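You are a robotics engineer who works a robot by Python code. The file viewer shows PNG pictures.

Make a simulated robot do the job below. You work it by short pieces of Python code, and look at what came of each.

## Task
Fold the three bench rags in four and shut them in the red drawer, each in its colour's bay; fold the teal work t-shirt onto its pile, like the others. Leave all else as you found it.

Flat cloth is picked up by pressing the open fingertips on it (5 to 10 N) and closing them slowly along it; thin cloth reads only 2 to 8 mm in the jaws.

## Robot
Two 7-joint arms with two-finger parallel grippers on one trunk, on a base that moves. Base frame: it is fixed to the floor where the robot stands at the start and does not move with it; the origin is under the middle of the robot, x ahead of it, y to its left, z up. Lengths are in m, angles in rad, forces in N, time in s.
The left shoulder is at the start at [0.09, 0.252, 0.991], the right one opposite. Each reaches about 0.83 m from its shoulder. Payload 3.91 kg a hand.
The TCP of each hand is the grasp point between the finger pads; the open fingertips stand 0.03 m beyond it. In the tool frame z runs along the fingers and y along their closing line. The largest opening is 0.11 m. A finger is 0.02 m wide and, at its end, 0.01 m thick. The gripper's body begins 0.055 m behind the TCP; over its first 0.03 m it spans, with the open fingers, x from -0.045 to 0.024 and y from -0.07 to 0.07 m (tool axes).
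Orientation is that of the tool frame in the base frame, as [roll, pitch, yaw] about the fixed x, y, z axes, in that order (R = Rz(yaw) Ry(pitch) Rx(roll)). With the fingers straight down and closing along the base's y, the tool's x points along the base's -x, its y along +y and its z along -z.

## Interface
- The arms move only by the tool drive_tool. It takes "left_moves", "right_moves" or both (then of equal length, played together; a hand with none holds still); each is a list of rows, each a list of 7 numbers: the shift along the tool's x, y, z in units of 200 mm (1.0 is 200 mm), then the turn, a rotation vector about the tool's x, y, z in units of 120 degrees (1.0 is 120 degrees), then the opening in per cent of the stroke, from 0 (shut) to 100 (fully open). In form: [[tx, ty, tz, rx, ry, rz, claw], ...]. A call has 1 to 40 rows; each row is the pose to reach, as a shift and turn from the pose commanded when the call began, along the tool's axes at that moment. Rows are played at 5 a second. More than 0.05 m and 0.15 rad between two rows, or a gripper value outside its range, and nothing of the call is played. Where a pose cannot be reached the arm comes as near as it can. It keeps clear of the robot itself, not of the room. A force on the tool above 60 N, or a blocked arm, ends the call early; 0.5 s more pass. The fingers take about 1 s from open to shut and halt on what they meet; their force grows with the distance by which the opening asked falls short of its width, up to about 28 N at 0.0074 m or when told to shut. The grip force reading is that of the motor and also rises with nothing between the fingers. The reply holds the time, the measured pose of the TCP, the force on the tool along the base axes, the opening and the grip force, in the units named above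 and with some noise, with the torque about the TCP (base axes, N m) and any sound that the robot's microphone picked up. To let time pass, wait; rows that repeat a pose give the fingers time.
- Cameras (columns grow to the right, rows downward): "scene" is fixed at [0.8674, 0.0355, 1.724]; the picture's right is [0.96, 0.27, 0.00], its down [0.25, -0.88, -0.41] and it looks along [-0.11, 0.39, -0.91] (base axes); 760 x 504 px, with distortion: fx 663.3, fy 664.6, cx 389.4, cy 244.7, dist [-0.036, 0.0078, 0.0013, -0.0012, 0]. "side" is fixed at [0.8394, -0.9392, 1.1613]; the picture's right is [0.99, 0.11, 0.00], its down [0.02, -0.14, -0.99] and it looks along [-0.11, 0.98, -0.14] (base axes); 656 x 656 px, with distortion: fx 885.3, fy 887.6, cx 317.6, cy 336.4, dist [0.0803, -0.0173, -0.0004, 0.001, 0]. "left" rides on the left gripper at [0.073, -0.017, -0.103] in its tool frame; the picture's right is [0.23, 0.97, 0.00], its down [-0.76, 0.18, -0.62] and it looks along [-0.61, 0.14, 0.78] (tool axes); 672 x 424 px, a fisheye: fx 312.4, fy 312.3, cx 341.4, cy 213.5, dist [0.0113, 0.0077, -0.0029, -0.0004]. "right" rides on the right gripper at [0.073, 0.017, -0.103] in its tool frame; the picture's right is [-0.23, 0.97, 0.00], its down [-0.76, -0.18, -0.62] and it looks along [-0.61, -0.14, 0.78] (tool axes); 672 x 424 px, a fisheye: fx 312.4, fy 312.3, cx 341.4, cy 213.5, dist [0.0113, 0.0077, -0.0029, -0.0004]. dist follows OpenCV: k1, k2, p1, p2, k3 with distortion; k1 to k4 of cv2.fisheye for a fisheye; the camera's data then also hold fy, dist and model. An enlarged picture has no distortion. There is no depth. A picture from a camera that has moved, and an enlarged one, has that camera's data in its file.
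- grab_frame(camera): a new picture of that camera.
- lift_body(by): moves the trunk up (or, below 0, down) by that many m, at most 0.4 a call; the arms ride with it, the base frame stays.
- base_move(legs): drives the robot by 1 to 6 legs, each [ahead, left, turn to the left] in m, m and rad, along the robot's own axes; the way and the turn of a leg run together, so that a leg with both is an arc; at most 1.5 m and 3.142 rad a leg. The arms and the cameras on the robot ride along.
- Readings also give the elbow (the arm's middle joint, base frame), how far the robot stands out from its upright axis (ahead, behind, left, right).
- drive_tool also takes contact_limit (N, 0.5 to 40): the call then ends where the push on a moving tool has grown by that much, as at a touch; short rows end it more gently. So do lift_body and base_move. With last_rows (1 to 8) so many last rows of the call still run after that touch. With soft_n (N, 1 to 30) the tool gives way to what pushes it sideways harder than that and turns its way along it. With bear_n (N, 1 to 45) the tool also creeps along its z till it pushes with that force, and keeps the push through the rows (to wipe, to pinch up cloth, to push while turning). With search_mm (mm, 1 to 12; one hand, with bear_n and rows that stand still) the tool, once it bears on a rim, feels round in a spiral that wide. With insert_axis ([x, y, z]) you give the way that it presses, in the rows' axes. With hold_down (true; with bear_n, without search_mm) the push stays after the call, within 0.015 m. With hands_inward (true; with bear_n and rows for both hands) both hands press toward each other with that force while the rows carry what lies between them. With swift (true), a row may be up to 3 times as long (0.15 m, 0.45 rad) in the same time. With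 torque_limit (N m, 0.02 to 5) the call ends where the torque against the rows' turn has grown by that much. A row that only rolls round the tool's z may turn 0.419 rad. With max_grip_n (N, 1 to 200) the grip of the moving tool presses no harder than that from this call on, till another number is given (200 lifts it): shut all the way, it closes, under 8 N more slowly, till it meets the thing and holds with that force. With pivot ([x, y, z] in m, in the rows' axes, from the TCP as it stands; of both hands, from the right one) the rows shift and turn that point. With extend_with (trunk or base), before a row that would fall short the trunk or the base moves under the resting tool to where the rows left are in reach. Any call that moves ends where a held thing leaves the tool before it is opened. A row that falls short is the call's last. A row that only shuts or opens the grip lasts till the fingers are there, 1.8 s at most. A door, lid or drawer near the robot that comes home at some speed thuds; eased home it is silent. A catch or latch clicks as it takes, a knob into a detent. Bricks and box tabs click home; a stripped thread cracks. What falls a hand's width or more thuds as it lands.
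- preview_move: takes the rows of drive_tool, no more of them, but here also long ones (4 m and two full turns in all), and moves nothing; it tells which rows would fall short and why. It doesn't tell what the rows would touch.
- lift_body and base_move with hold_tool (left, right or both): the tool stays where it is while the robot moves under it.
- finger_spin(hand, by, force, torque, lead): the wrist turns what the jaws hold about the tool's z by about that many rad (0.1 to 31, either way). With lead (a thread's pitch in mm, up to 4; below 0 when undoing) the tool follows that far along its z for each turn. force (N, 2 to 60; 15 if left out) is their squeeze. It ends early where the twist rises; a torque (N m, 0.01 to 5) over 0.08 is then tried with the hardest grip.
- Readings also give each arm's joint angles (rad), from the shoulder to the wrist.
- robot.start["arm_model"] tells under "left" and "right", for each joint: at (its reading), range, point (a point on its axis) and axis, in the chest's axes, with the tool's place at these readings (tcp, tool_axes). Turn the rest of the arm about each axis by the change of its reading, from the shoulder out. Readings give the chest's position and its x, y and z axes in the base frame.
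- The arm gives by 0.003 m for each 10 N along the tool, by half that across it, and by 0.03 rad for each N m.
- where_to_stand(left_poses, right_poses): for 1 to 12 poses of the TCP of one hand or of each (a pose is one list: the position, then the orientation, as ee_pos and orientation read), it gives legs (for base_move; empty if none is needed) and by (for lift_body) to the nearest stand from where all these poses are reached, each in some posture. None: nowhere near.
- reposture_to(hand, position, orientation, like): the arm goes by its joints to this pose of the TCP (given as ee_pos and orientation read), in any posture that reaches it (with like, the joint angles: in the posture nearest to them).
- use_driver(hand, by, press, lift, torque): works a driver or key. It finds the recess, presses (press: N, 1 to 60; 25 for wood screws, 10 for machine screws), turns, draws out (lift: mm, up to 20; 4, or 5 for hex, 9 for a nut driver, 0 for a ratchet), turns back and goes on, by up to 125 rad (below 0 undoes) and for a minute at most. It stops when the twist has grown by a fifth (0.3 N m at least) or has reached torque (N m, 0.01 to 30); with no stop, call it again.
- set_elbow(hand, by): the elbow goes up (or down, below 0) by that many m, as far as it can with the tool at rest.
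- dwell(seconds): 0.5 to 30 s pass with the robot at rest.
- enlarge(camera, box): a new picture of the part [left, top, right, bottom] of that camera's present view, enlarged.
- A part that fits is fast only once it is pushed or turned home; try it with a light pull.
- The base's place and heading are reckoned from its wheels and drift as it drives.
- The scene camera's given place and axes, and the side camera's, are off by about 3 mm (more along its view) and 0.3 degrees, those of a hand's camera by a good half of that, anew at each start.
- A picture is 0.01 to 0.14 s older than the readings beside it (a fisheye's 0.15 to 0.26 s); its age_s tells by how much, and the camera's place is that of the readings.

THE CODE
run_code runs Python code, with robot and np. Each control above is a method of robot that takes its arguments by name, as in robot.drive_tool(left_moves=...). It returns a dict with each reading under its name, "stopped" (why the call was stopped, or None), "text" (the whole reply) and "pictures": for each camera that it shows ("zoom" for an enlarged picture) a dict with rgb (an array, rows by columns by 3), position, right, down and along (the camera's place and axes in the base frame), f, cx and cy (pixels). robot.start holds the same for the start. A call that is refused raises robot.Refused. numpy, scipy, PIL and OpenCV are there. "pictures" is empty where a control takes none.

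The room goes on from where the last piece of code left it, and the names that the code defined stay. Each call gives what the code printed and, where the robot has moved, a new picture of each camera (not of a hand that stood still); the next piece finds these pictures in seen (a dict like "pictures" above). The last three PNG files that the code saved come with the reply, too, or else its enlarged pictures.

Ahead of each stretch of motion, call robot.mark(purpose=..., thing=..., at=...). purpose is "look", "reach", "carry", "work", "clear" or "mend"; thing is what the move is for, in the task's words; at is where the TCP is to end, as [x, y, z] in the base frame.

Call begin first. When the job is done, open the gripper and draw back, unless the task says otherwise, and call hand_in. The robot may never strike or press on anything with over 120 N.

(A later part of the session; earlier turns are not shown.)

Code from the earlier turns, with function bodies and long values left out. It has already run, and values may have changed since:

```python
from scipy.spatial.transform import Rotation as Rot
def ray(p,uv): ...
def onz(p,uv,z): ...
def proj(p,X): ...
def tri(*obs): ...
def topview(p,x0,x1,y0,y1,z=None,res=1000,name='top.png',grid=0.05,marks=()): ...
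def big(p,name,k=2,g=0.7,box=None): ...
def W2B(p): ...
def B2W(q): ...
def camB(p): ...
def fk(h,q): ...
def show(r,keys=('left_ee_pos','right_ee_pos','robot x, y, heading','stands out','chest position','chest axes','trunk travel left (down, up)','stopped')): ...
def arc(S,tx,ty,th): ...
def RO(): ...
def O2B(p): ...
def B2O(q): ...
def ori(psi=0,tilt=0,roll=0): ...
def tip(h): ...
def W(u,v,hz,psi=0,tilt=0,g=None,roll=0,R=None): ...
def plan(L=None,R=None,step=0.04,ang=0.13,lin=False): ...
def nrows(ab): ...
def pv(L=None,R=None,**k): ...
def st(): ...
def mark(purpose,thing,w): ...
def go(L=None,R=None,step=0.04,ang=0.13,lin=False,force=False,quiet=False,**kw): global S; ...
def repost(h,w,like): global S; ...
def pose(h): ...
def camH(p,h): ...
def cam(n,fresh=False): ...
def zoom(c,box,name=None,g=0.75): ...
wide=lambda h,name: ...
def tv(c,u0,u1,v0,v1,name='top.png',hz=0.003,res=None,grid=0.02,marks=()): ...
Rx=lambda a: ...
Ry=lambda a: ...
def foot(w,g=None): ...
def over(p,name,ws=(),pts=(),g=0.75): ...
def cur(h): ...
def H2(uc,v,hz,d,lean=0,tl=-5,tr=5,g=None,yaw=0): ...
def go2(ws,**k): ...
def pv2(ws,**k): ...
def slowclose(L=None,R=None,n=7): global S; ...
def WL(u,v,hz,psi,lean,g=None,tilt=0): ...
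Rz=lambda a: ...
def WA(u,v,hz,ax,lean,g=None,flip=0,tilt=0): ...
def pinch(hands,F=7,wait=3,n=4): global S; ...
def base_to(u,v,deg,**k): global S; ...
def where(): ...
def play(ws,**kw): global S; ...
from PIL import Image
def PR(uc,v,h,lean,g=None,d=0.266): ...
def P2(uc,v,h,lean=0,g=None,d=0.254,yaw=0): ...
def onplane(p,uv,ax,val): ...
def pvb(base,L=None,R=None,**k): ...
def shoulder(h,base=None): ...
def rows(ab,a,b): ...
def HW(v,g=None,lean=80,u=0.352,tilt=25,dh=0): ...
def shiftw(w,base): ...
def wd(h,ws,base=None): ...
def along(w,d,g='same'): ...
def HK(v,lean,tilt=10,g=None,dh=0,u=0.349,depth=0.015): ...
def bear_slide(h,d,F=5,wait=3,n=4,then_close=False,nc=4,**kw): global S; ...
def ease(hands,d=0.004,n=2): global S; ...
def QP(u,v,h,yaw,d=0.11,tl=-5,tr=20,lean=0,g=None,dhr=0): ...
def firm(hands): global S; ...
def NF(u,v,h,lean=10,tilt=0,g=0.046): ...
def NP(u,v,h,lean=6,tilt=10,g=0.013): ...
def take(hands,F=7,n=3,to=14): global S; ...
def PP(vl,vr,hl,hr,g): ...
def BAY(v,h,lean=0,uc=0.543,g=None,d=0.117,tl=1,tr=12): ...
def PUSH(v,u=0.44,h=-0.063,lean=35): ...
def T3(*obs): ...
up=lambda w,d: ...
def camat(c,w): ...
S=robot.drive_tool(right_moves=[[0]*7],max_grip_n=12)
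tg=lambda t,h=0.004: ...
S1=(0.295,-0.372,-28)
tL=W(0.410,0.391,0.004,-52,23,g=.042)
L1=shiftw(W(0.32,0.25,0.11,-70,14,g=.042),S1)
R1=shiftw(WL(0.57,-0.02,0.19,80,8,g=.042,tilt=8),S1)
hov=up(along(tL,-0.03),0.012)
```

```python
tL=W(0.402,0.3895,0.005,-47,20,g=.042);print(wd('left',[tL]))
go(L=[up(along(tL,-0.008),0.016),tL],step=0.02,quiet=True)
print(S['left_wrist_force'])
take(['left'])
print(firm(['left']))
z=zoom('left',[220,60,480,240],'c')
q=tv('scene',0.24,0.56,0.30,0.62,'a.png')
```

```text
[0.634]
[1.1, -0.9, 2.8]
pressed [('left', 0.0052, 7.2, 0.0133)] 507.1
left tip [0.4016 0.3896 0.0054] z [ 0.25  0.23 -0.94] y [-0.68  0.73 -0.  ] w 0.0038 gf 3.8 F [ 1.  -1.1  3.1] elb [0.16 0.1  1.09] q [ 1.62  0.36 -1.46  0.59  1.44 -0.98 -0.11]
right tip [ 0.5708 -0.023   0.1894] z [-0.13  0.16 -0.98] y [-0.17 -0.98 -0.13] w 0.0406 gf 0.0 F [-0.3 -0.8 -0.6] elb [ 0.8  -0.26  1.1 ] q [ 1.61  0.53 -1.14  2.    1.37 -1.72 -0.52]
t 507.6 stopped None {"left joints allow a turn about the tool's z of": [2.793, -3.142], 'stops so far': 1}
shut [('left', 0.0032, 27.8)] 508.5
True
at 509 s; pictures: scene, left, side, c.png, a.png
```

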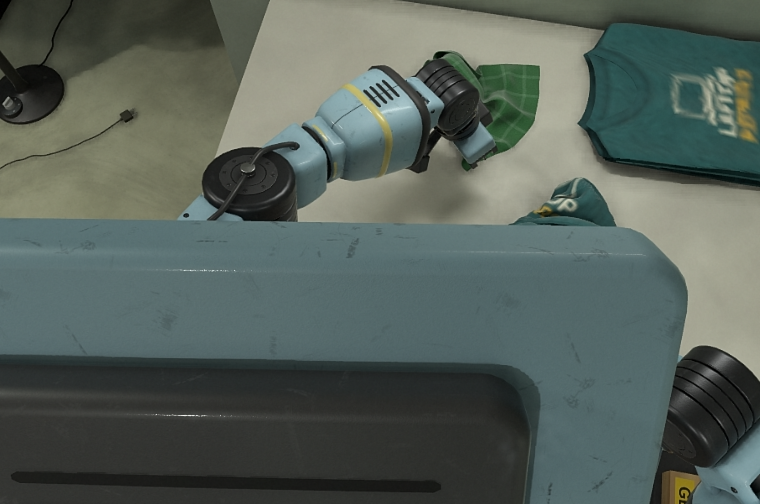

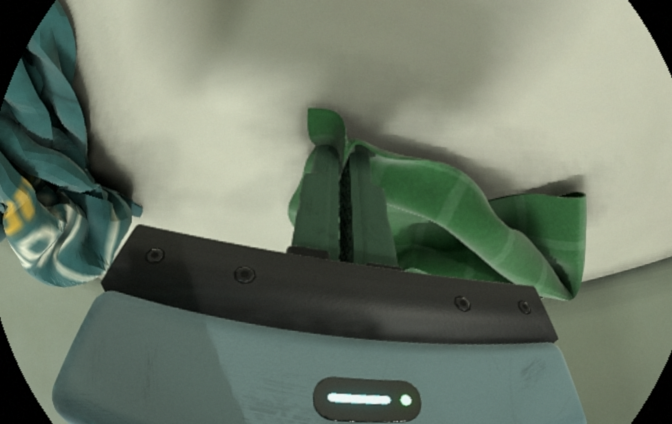

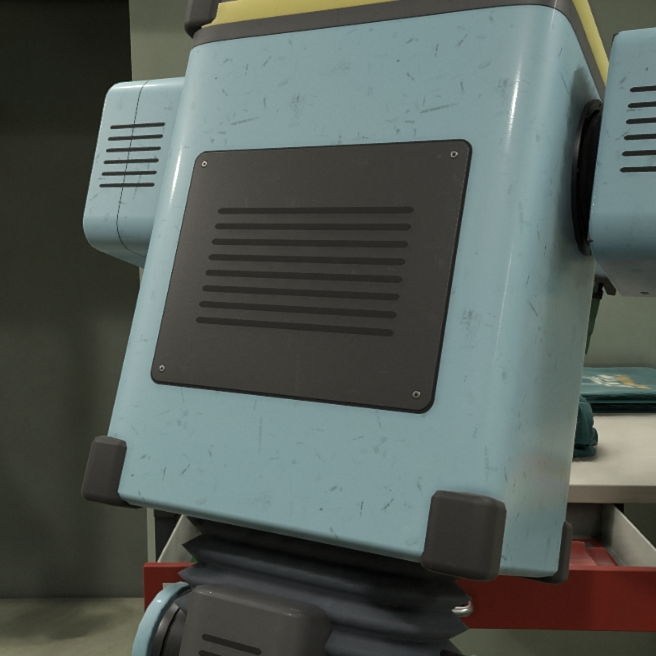

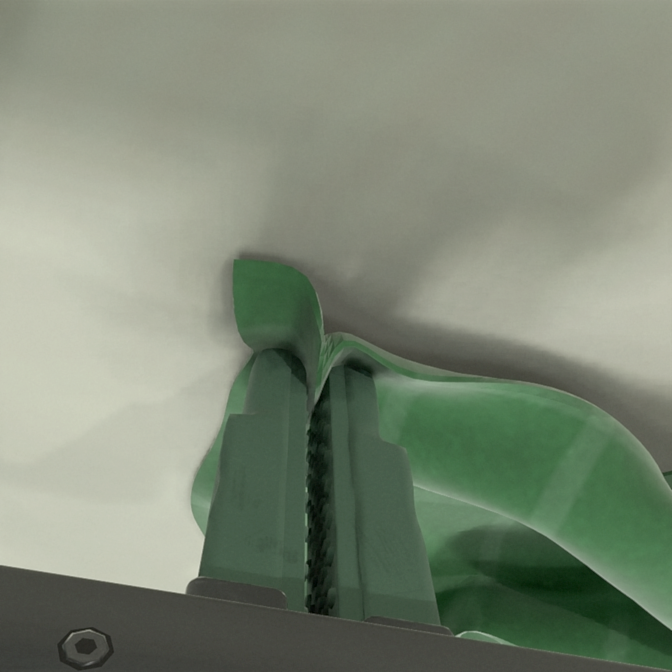

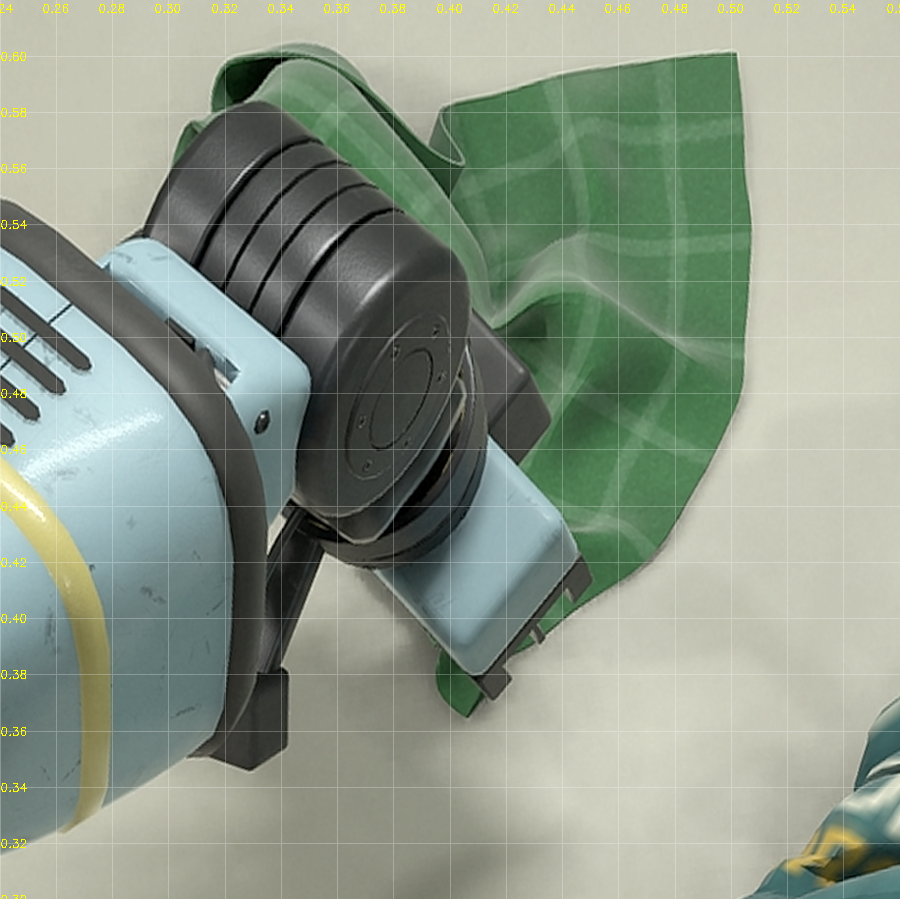

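```python
S2=(0.14,-0.385,5)
def unshift(w,base):
    "pose that w (given for the stand base) has to be now to ride along"
    return shiftw(w,base)
R2=shiftw(W(0.315,0.20,0.185,128,-6,g=.042),S2);print(R2[0],wd('right',[R2]))
r0=cur('right')
Ls=[W(0.39,0.37,0.035,-46,18),W(0.32,0.29,0.055,-44,14),W(0.22,0.185,0.055,-43,10),W(0.14,0.11,0.05,-43,8)]
from scipy.spatial.transform import Slerp
def mix(a,b,t): return (a[0]*(1-t)+b[0]*t,Slerp([0,1],Rot.from_matrix([a[1],b[1]]))(t).as_matrix(),b[2])
Rs=[mix(r0,R2,t) for t in (0.1,0.4,0.75,1)]
print(wd('left',Ls))
mark('carry','green rag',Ls[-1])
go(L=Ls,R=Rs,step=0.03)
z=zoom('left',[220,40,480,240],'c')
Image.fromarray(cam('left',True)['rgb']).save('b.png')
```

```text
[0.7602 0.0189 1.0078] [0.509]
[0.61, 0.519, 0.404, 0.329]
left tip [0.1393 0.1098 0.0474] z [ 0.09  0.1  -0.99] y [-0.73  0.68  0.  ] w 0.0032 gf 28.3 F [ 0.3 -0.6  0.7] elb [-0.17 -0.01  1.16] q [ 1.53  1.48 -1.59  2.26  1.18 -1.16  0.6 ]
right tip [0.7635 0.0196 0.1853] z [ 0.1   0.01 -0.99] y [ 0.08 -1.   -0.  ] w 0.0406 gf 0.1 F [ 0.1 -0.8 -0.5] elb [ 0.82 -0.28  1.15] q [ 1.78  0.62 -1.29  1.52  1.33 -1.78 -1.28]
t 511.9 stopped None {"left joints allow a turn about the tool's z of": [3.491, -2.269], "right joints allow a turn about the tool's z of": [4.363, -1.745], 'stops so far': 1}
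at 512 s; pictures: scene, right, left, side, c.png, b.png
```

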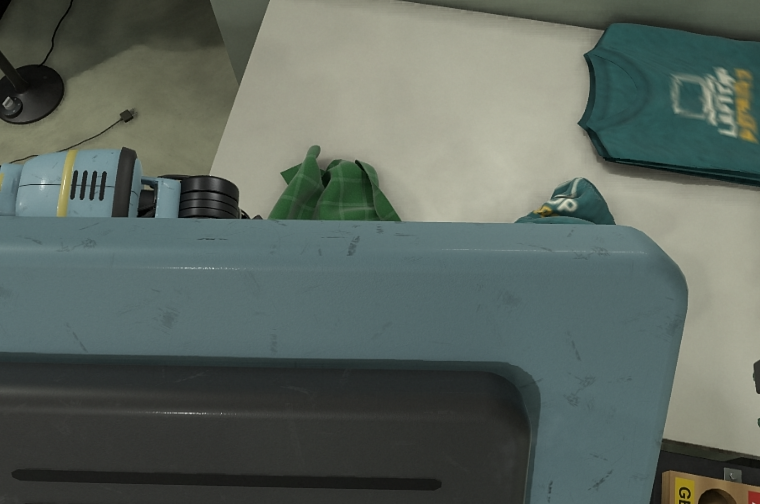

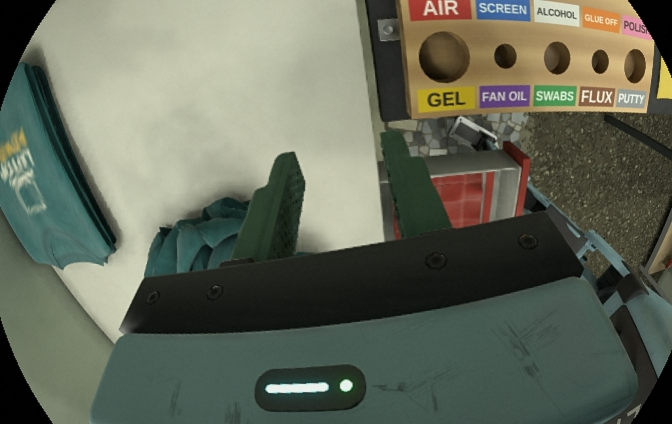

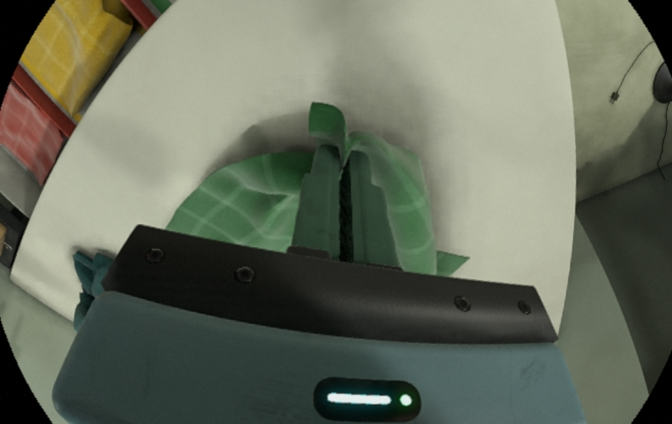

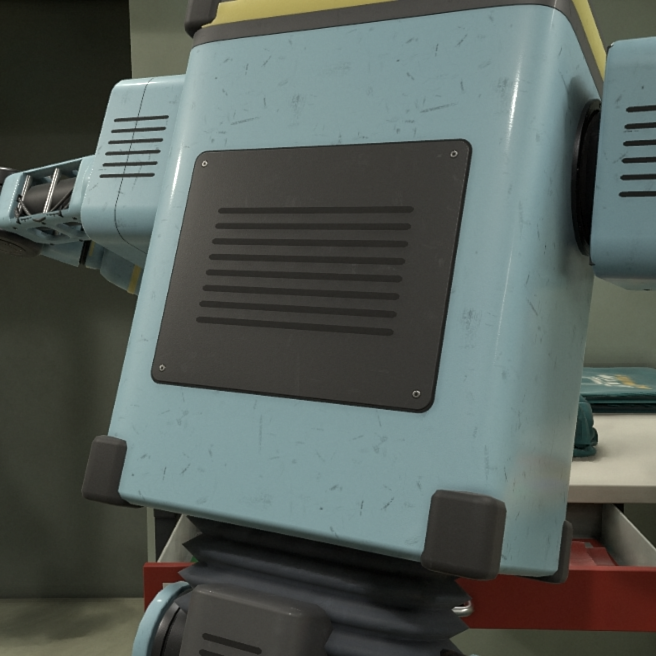

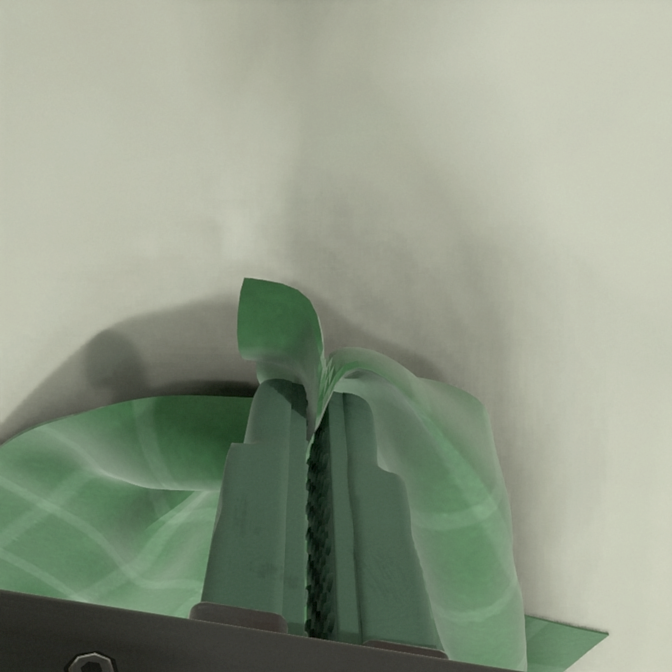

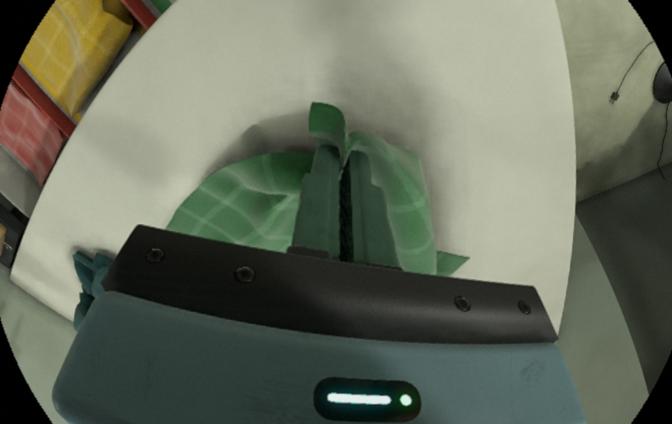

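```python
mark('reach','green rag',W(0.315,0.20,0.185,128,-6))
base_to(*S2,hold_tool='left');st()
q=tv('scene',0.04,0.44,0.04,0.44,'a.png')
q=tv('right',0.04,0.44,0.04,0.44,'b.png')
```

```text
base [ 0.136 -0.39   5.724] None None
left tip [0.1343 0.1072 0.0471] z [ 0.09  0.1  -0.99] y [-0.74  0.67 -0.  ] w 0.0032 gf 28.2 F [ 1.1 -1.   1.3] elb [-0.17 -0.05  1.1 ] q [ 1.67  0.16 -1.59  1.45  1.25 -1.36  0.47]
right tip [0.3096 0.1972 0.1852] z [ 0.08  0.07 -0.99] y [ 0.62 -0.78 -0.  ] w 0.0406 gf 0.2 F [ 0.2 -0.5 -0.8] elb [ 0.52 -0.01  1.15] q [ 1.78  0.62 -1.29  1.52  1.33 -1.78 -1.28]
t 517.2 stopped None {'stops so far': 1}
at 517 s; pictures: scene, right, left, side, a.png, b.png
```

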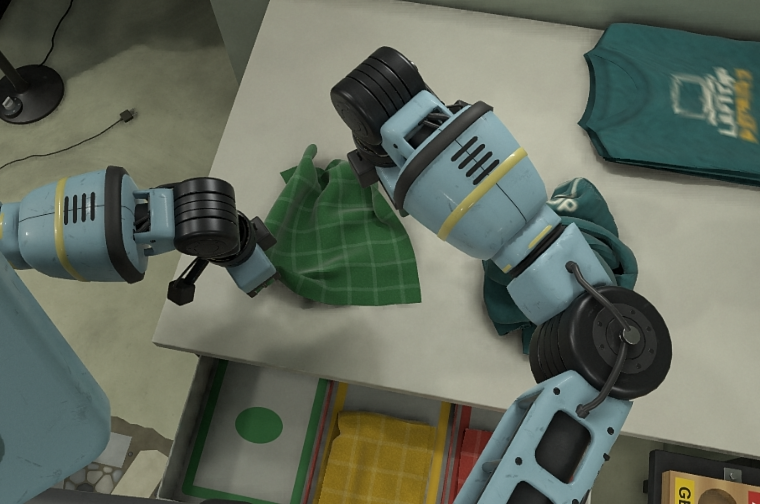

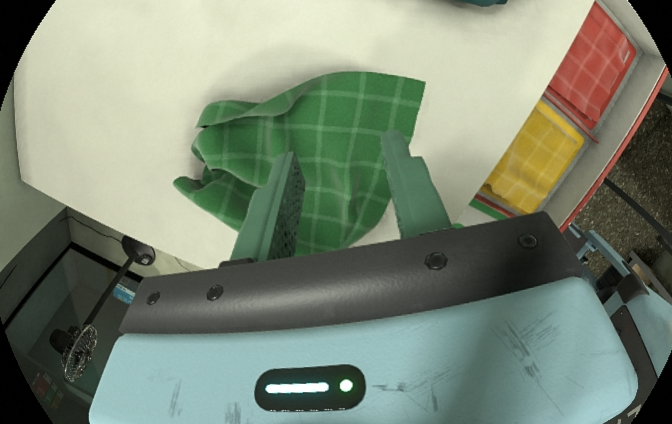

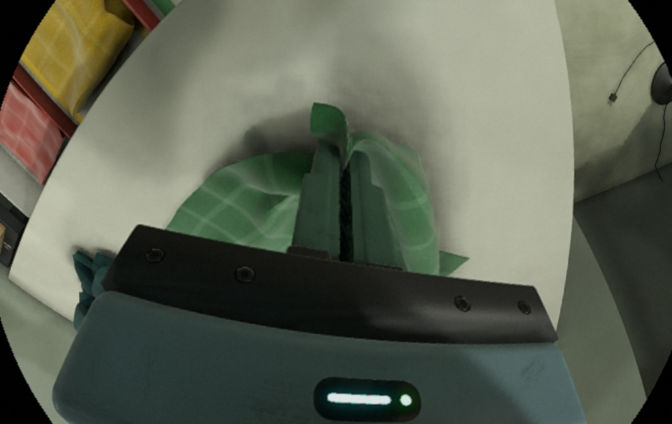

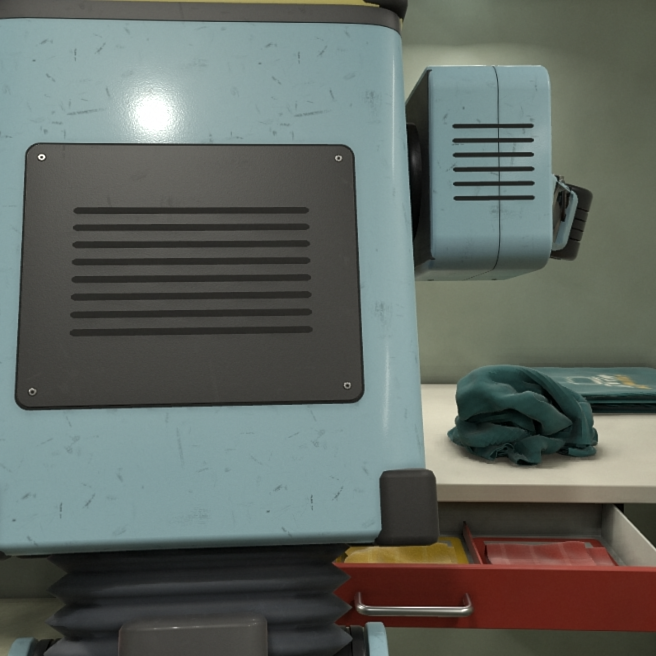

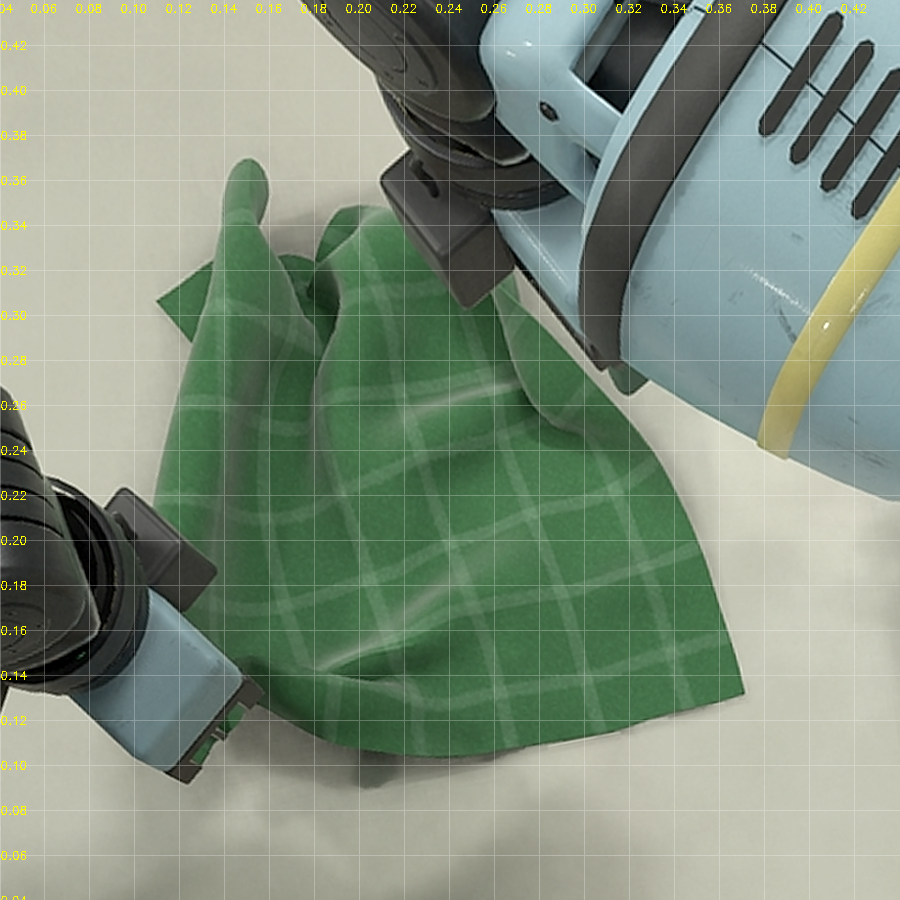

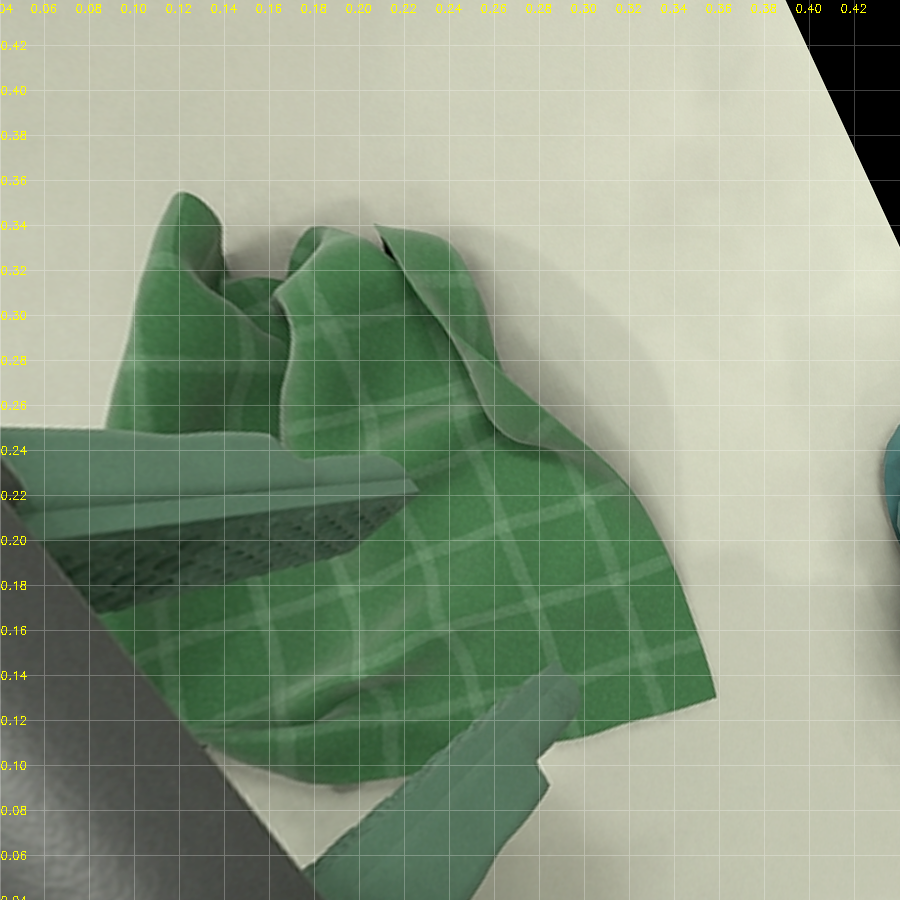

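```python
tR=W(0.3375,0.154,0.003,106,0,g=.042)
mark('reach','green rag',tR)
go(R=[W(0.33,0.165,0.09,112,-2,g=.042),along(tR,-0.022)])
q=tv('right',0.26,0.42,0.08,0.24,'a.png',grid=0.01)
over(cam('right',True),'b',[tR])
```

```text
left tip [0.1349 0.1074 0.0476] z [ 0.09  0.1  -0.99] y [-0.74  0.68  0.  ] w 0.0032 gf 28.6 F [ 0.6 -1.6  1.1] elb [-0.17 -0.05  1.1 ] q [ 1.67  0.16 -1.59  1.46  1.25 -1.36  0.48]
right tip [0.3382 0.1537 0.0252] z [-0. -0. -1.] y [ 0.28 -0.96  0.  ] w 0.0406 gf 0.1 F [-0.  -1.  -0.6] elb [ 0.56 -0.05  1.07] q [ 1.48  0.74 -1.33  1.59  1.24 -1.5  -0.93]
t 518.7 stopped None {"right joints allow a turn about the tool's z of": [4.363, -2.094], 'stops so far': 1}
at 519 s; pictures: scene, right, side, a.png, b.png
```

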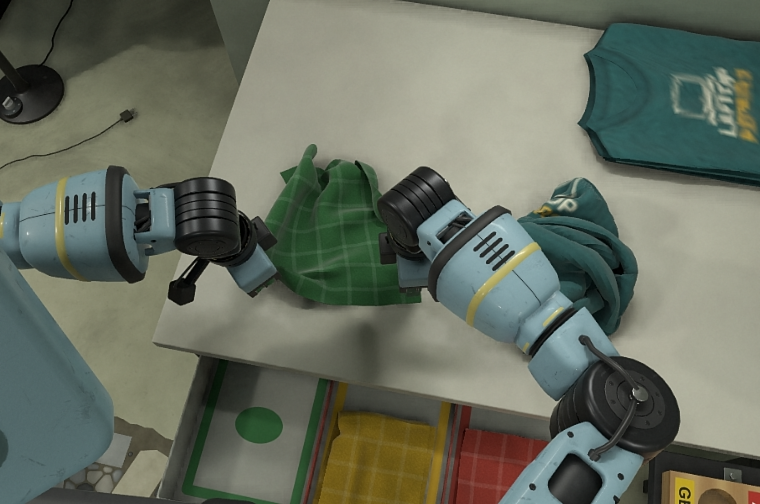

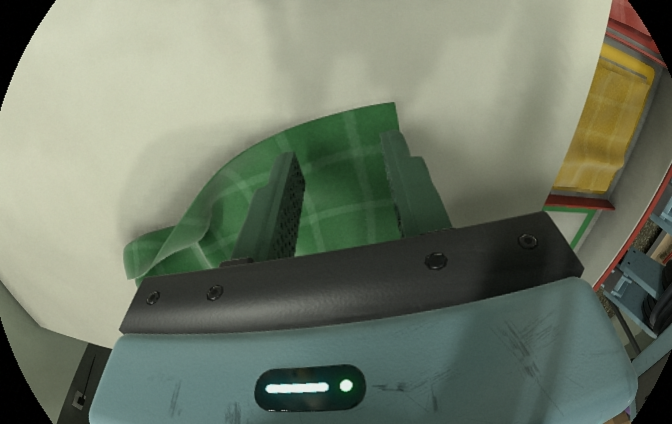

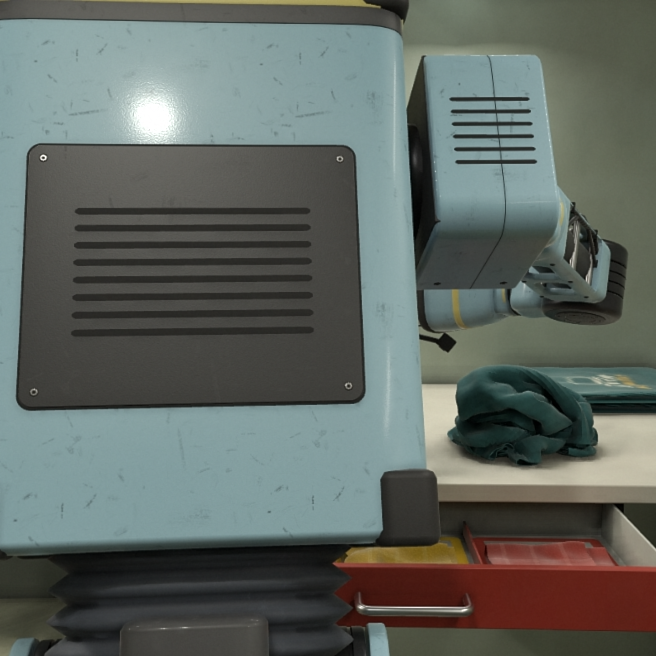

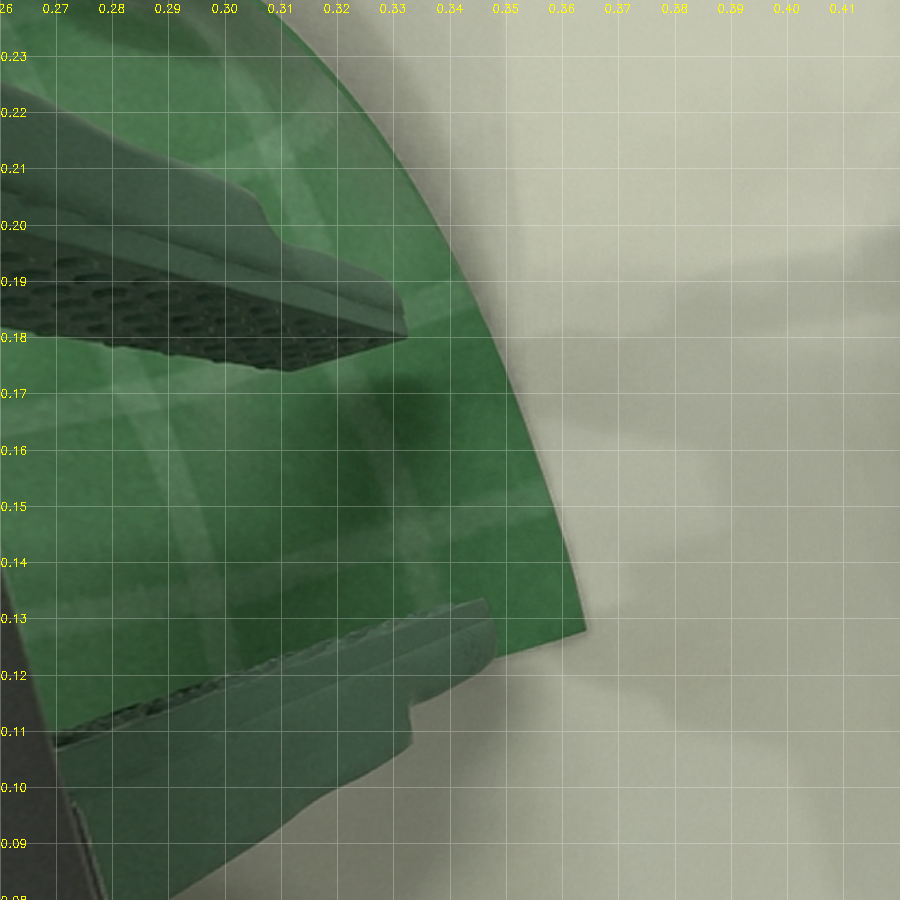

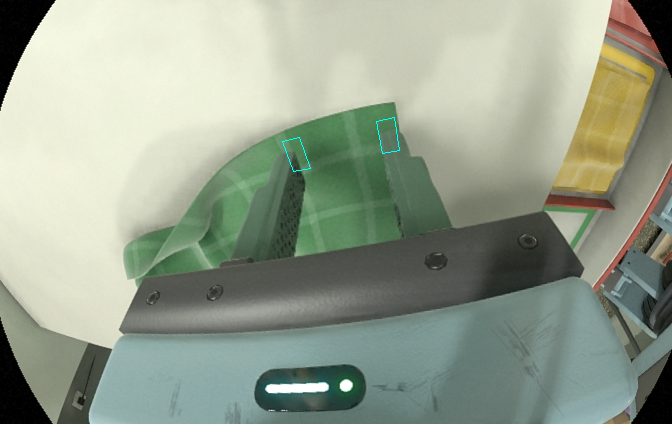

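```python
tR=W(0.3405,0.153,0.003,106,0,g=.042)
go(R=[tR],step=0.015,quiet=True)
take(['right'])
print(firm(['right']))
z=zoom('right',[220,60,480,240],'c')
```

```text
pressed [('right', 0.0028, 8.7, 0.0159)] 521.8
left tip [0.1348 0.1073 0.0474] z [ 0.09  0.1  -0.99] y [-0.74  0.68  0.  ] w 0.0032 gf 28.3 F [ 1.3 -1.3  1. ] elb [-0.17 -0.05  1.1 ] q [ 1.67  0.16 -1.59  1.46  1.25 -1.36  0.48]
right tip [0.3404 0.1529 0.003 ] z [ 0.  0. -1.] y [ 0.28 -0.96 -0.  ] w 0.0026 gf 27.6 F [ 0.7 -1.   1.8] elb [ 0.56 -0.06  1.07] q [ 1.44  0.73 -1.34  1.57  1.2  -1.46 -0.94]
t 522.8 stopped None {"right joints allow a turn about the tool's z of": [4.538, -2.094], 'stops so far': 1}
True
at 523 s; pictures: scene, right, side, c.png
```

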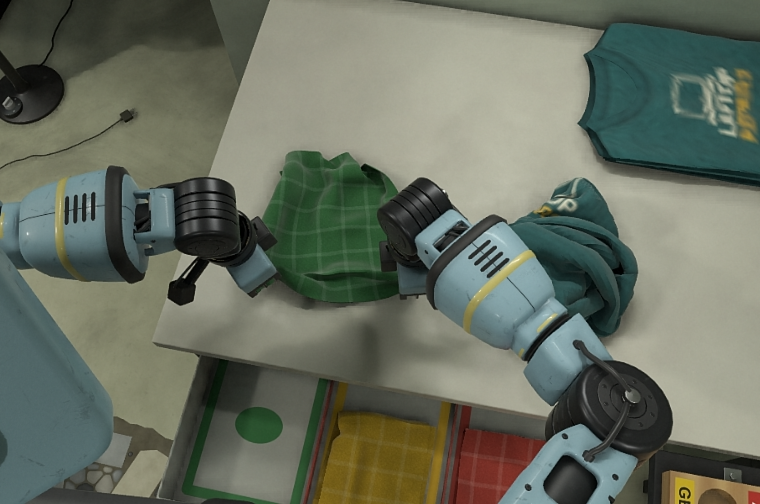

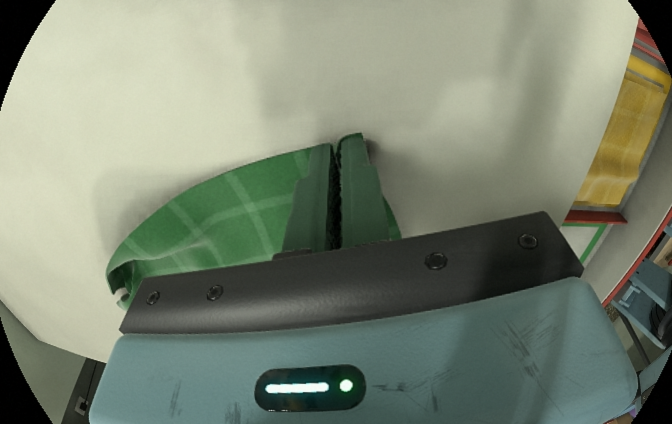

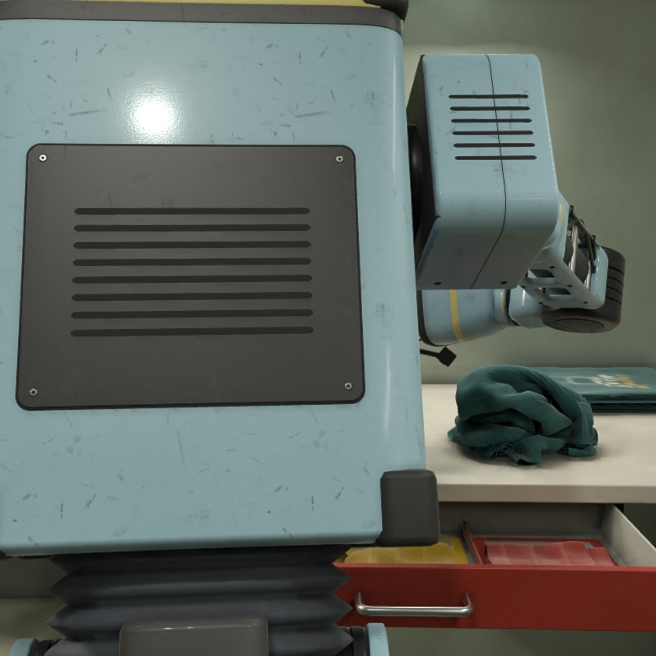

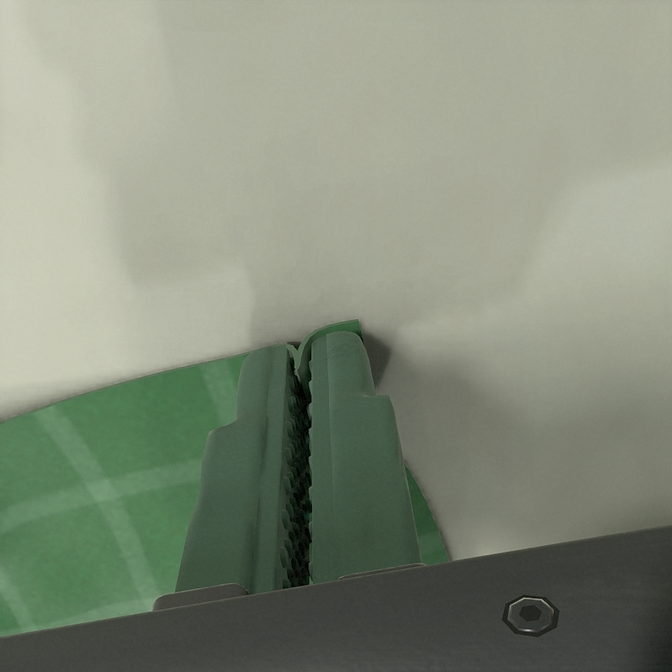

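```python
d=.232
ws=[(W(0.115,0.12,0.09,-62,5),W(0.328,0.158,0.08,101,0)),P2(.195,.15,.19,5,d=.228,yaw=4),P2(.18,.13,.30,12,d=d)]
print(wd('left',[w[0] for w in ws]),wd('right',[w[1] for w in ws]))
mark('carry','green rag',ws[-1][1])
go2(ws,step=0.035)
z=zoom('left',[200,20,480,260],'a')
z=zoom('right',[200,20,480,260],'b')
z=zoom('scene',[100,60,420,330],'c')
```

```text
[0.531, 0.529, 0.501] [0.486, 0.46, 0.427]
left tip [0.0639 0.1306 0.2997] z [ 0.    0.2  -0.98] y [-0.    0.98  0.2 ] w 0.0029 gf 27.5 F [ 3.2 -2.4  1.3] elb [-0.22 -0.05  1.25] q [ 2.11  0.29 -1.42  1.55  1.54 -1.69 -0.41]
right tip [0.2957 0.1304 0.299 ] z [-0.    0.2  -0.98] y [ 0.   -0.98 -0.2 ] w 0.0026 gf 28.4 F [-1.2 -0.5 -0.8] elb [ 0.56 -0.03  1.22] q [ 2.02  0.75 -1.3   1.87  1.53 -1.79 -0.36]
t 525.3 stopped None {"left joints allow a turn about the tool's z of": [2.443, -3.491], "right joints allow a turn about the tool's z of": [3.316, -2.618], 'stops so far': 1}
at 527 s; pictures: scene, right, left, side, a.png, b.png, c.png
```

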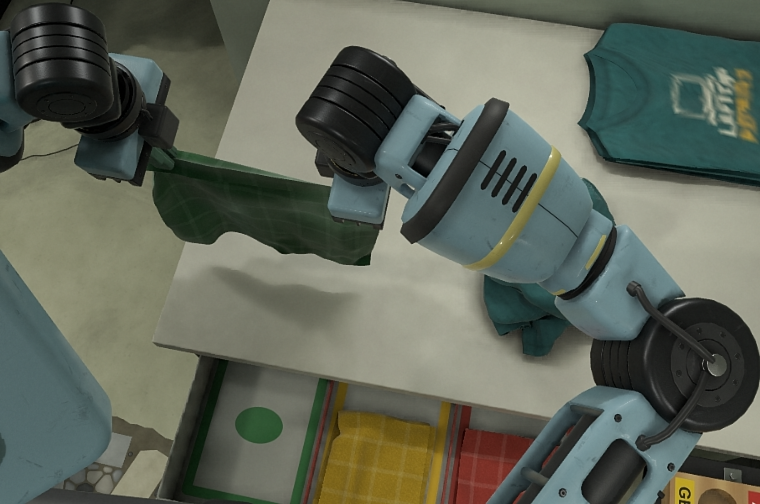

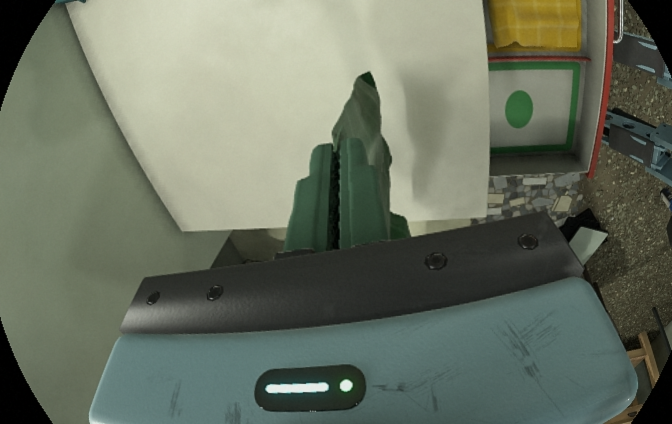

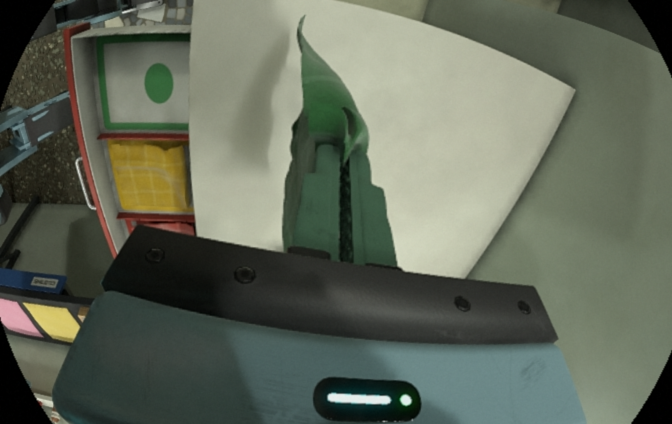

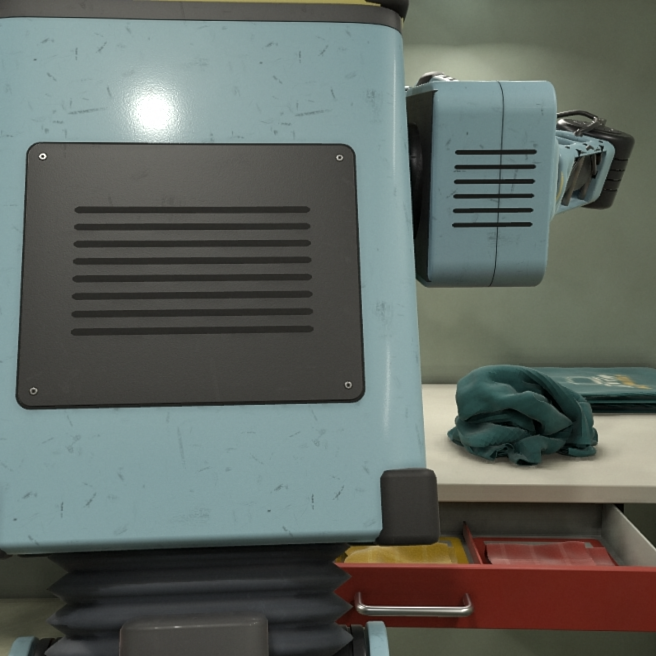

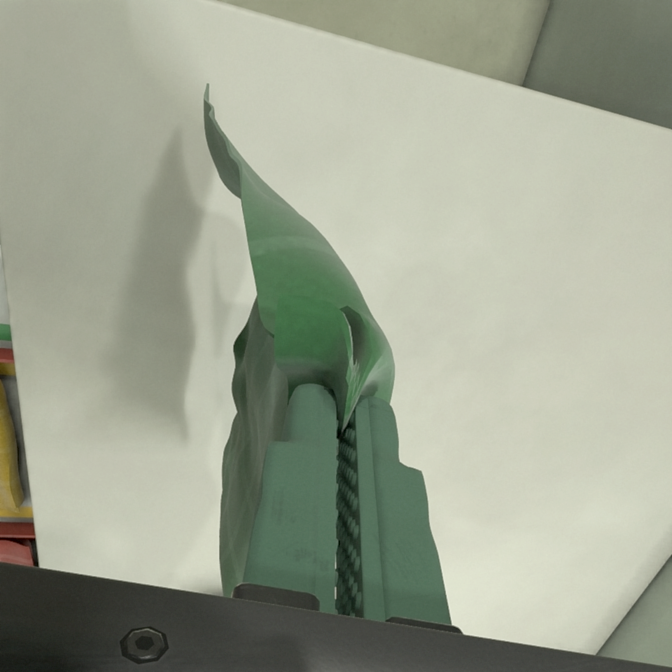

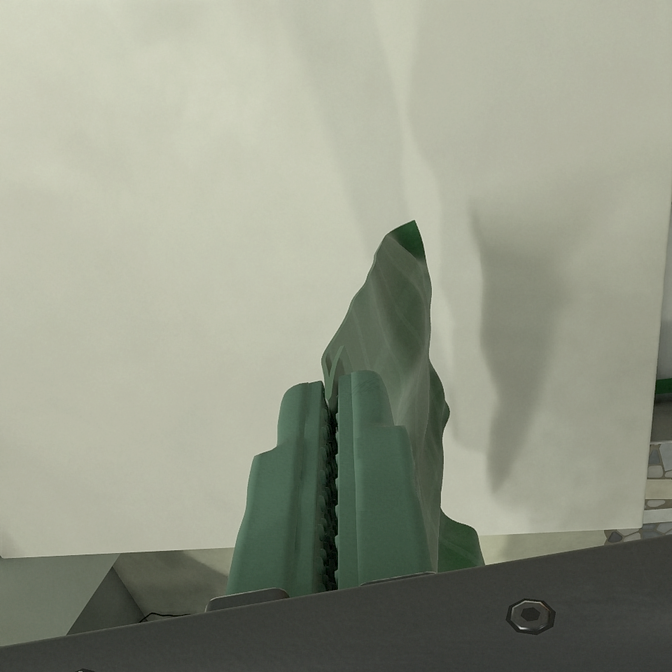

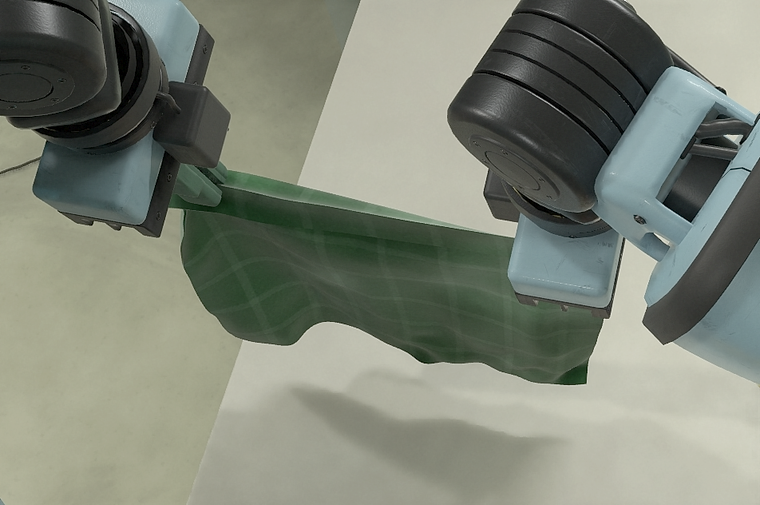

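```python
d=.233
ws=[P2(.178,.04,.29,11,d=d),P2(.175,-.025,.262,6,d=d),P2(.175,-.035,.215,2,d=d),
    P2(.175,.01,.18,0,d=d),P2(.175,.08,.135,-2,d=d),P2(.175,.15,.10,-3,d=d),P2(.175,.215,.085,-3,d=d)]
print(wd('left',[w[0] for w in ws]),wd('right',[w[1] for w in ws]))
mark('work','green rag',ws[-1][1])
go2(ws,step=0.033)
q=tv('scene',-0.04,0.36,-0.08,0.32,'a.png')
z=zoom('left',[100,20,440,260],'b')
z=zoom('right',[240,20,580,260],'c')
```

```text
[0.421, 0.374, 0.371, 0.416, 0.489, 0.562, 0.625] [0.344, 0.296, 0.291, 0.339, 0.416, 0.492, 0.557]
left tip [0.0585 0.2147 0.085 ] z [-0.   -0.05 -1.  ] y [ 0.    1.   -0.05] w 0.0029 gf 28.1 F [ 1.5 -2.5  1.5] elb [-0.11 -0.04  1.14] q [ 1.79 -0.03 -1.57  0.7   1.5  -1.5  -0.94]
right tip [0.2929 0.2158 0.0857] z [ 0.01 -0.05 -1.  ] y [ 0.   -1.    0.05] w 0.0026 gf 27.7 F [ 0.2 -0.8 -0.6] elb [ 0.49 -0.    1.13] q [ 1.75  0.52 -1.5   1.25  1.45 -1.52 -0.74]
t 531.0 stopped None {"left joints allow a turn about the tool's z of": [1.92, -3.84], "right joints allow a turn about the tool's z of": [3.665, -2.269], 'stops so far': 1}
at 531 s; pictures: scene, right, left, side, a.png, b.png, c.png
```

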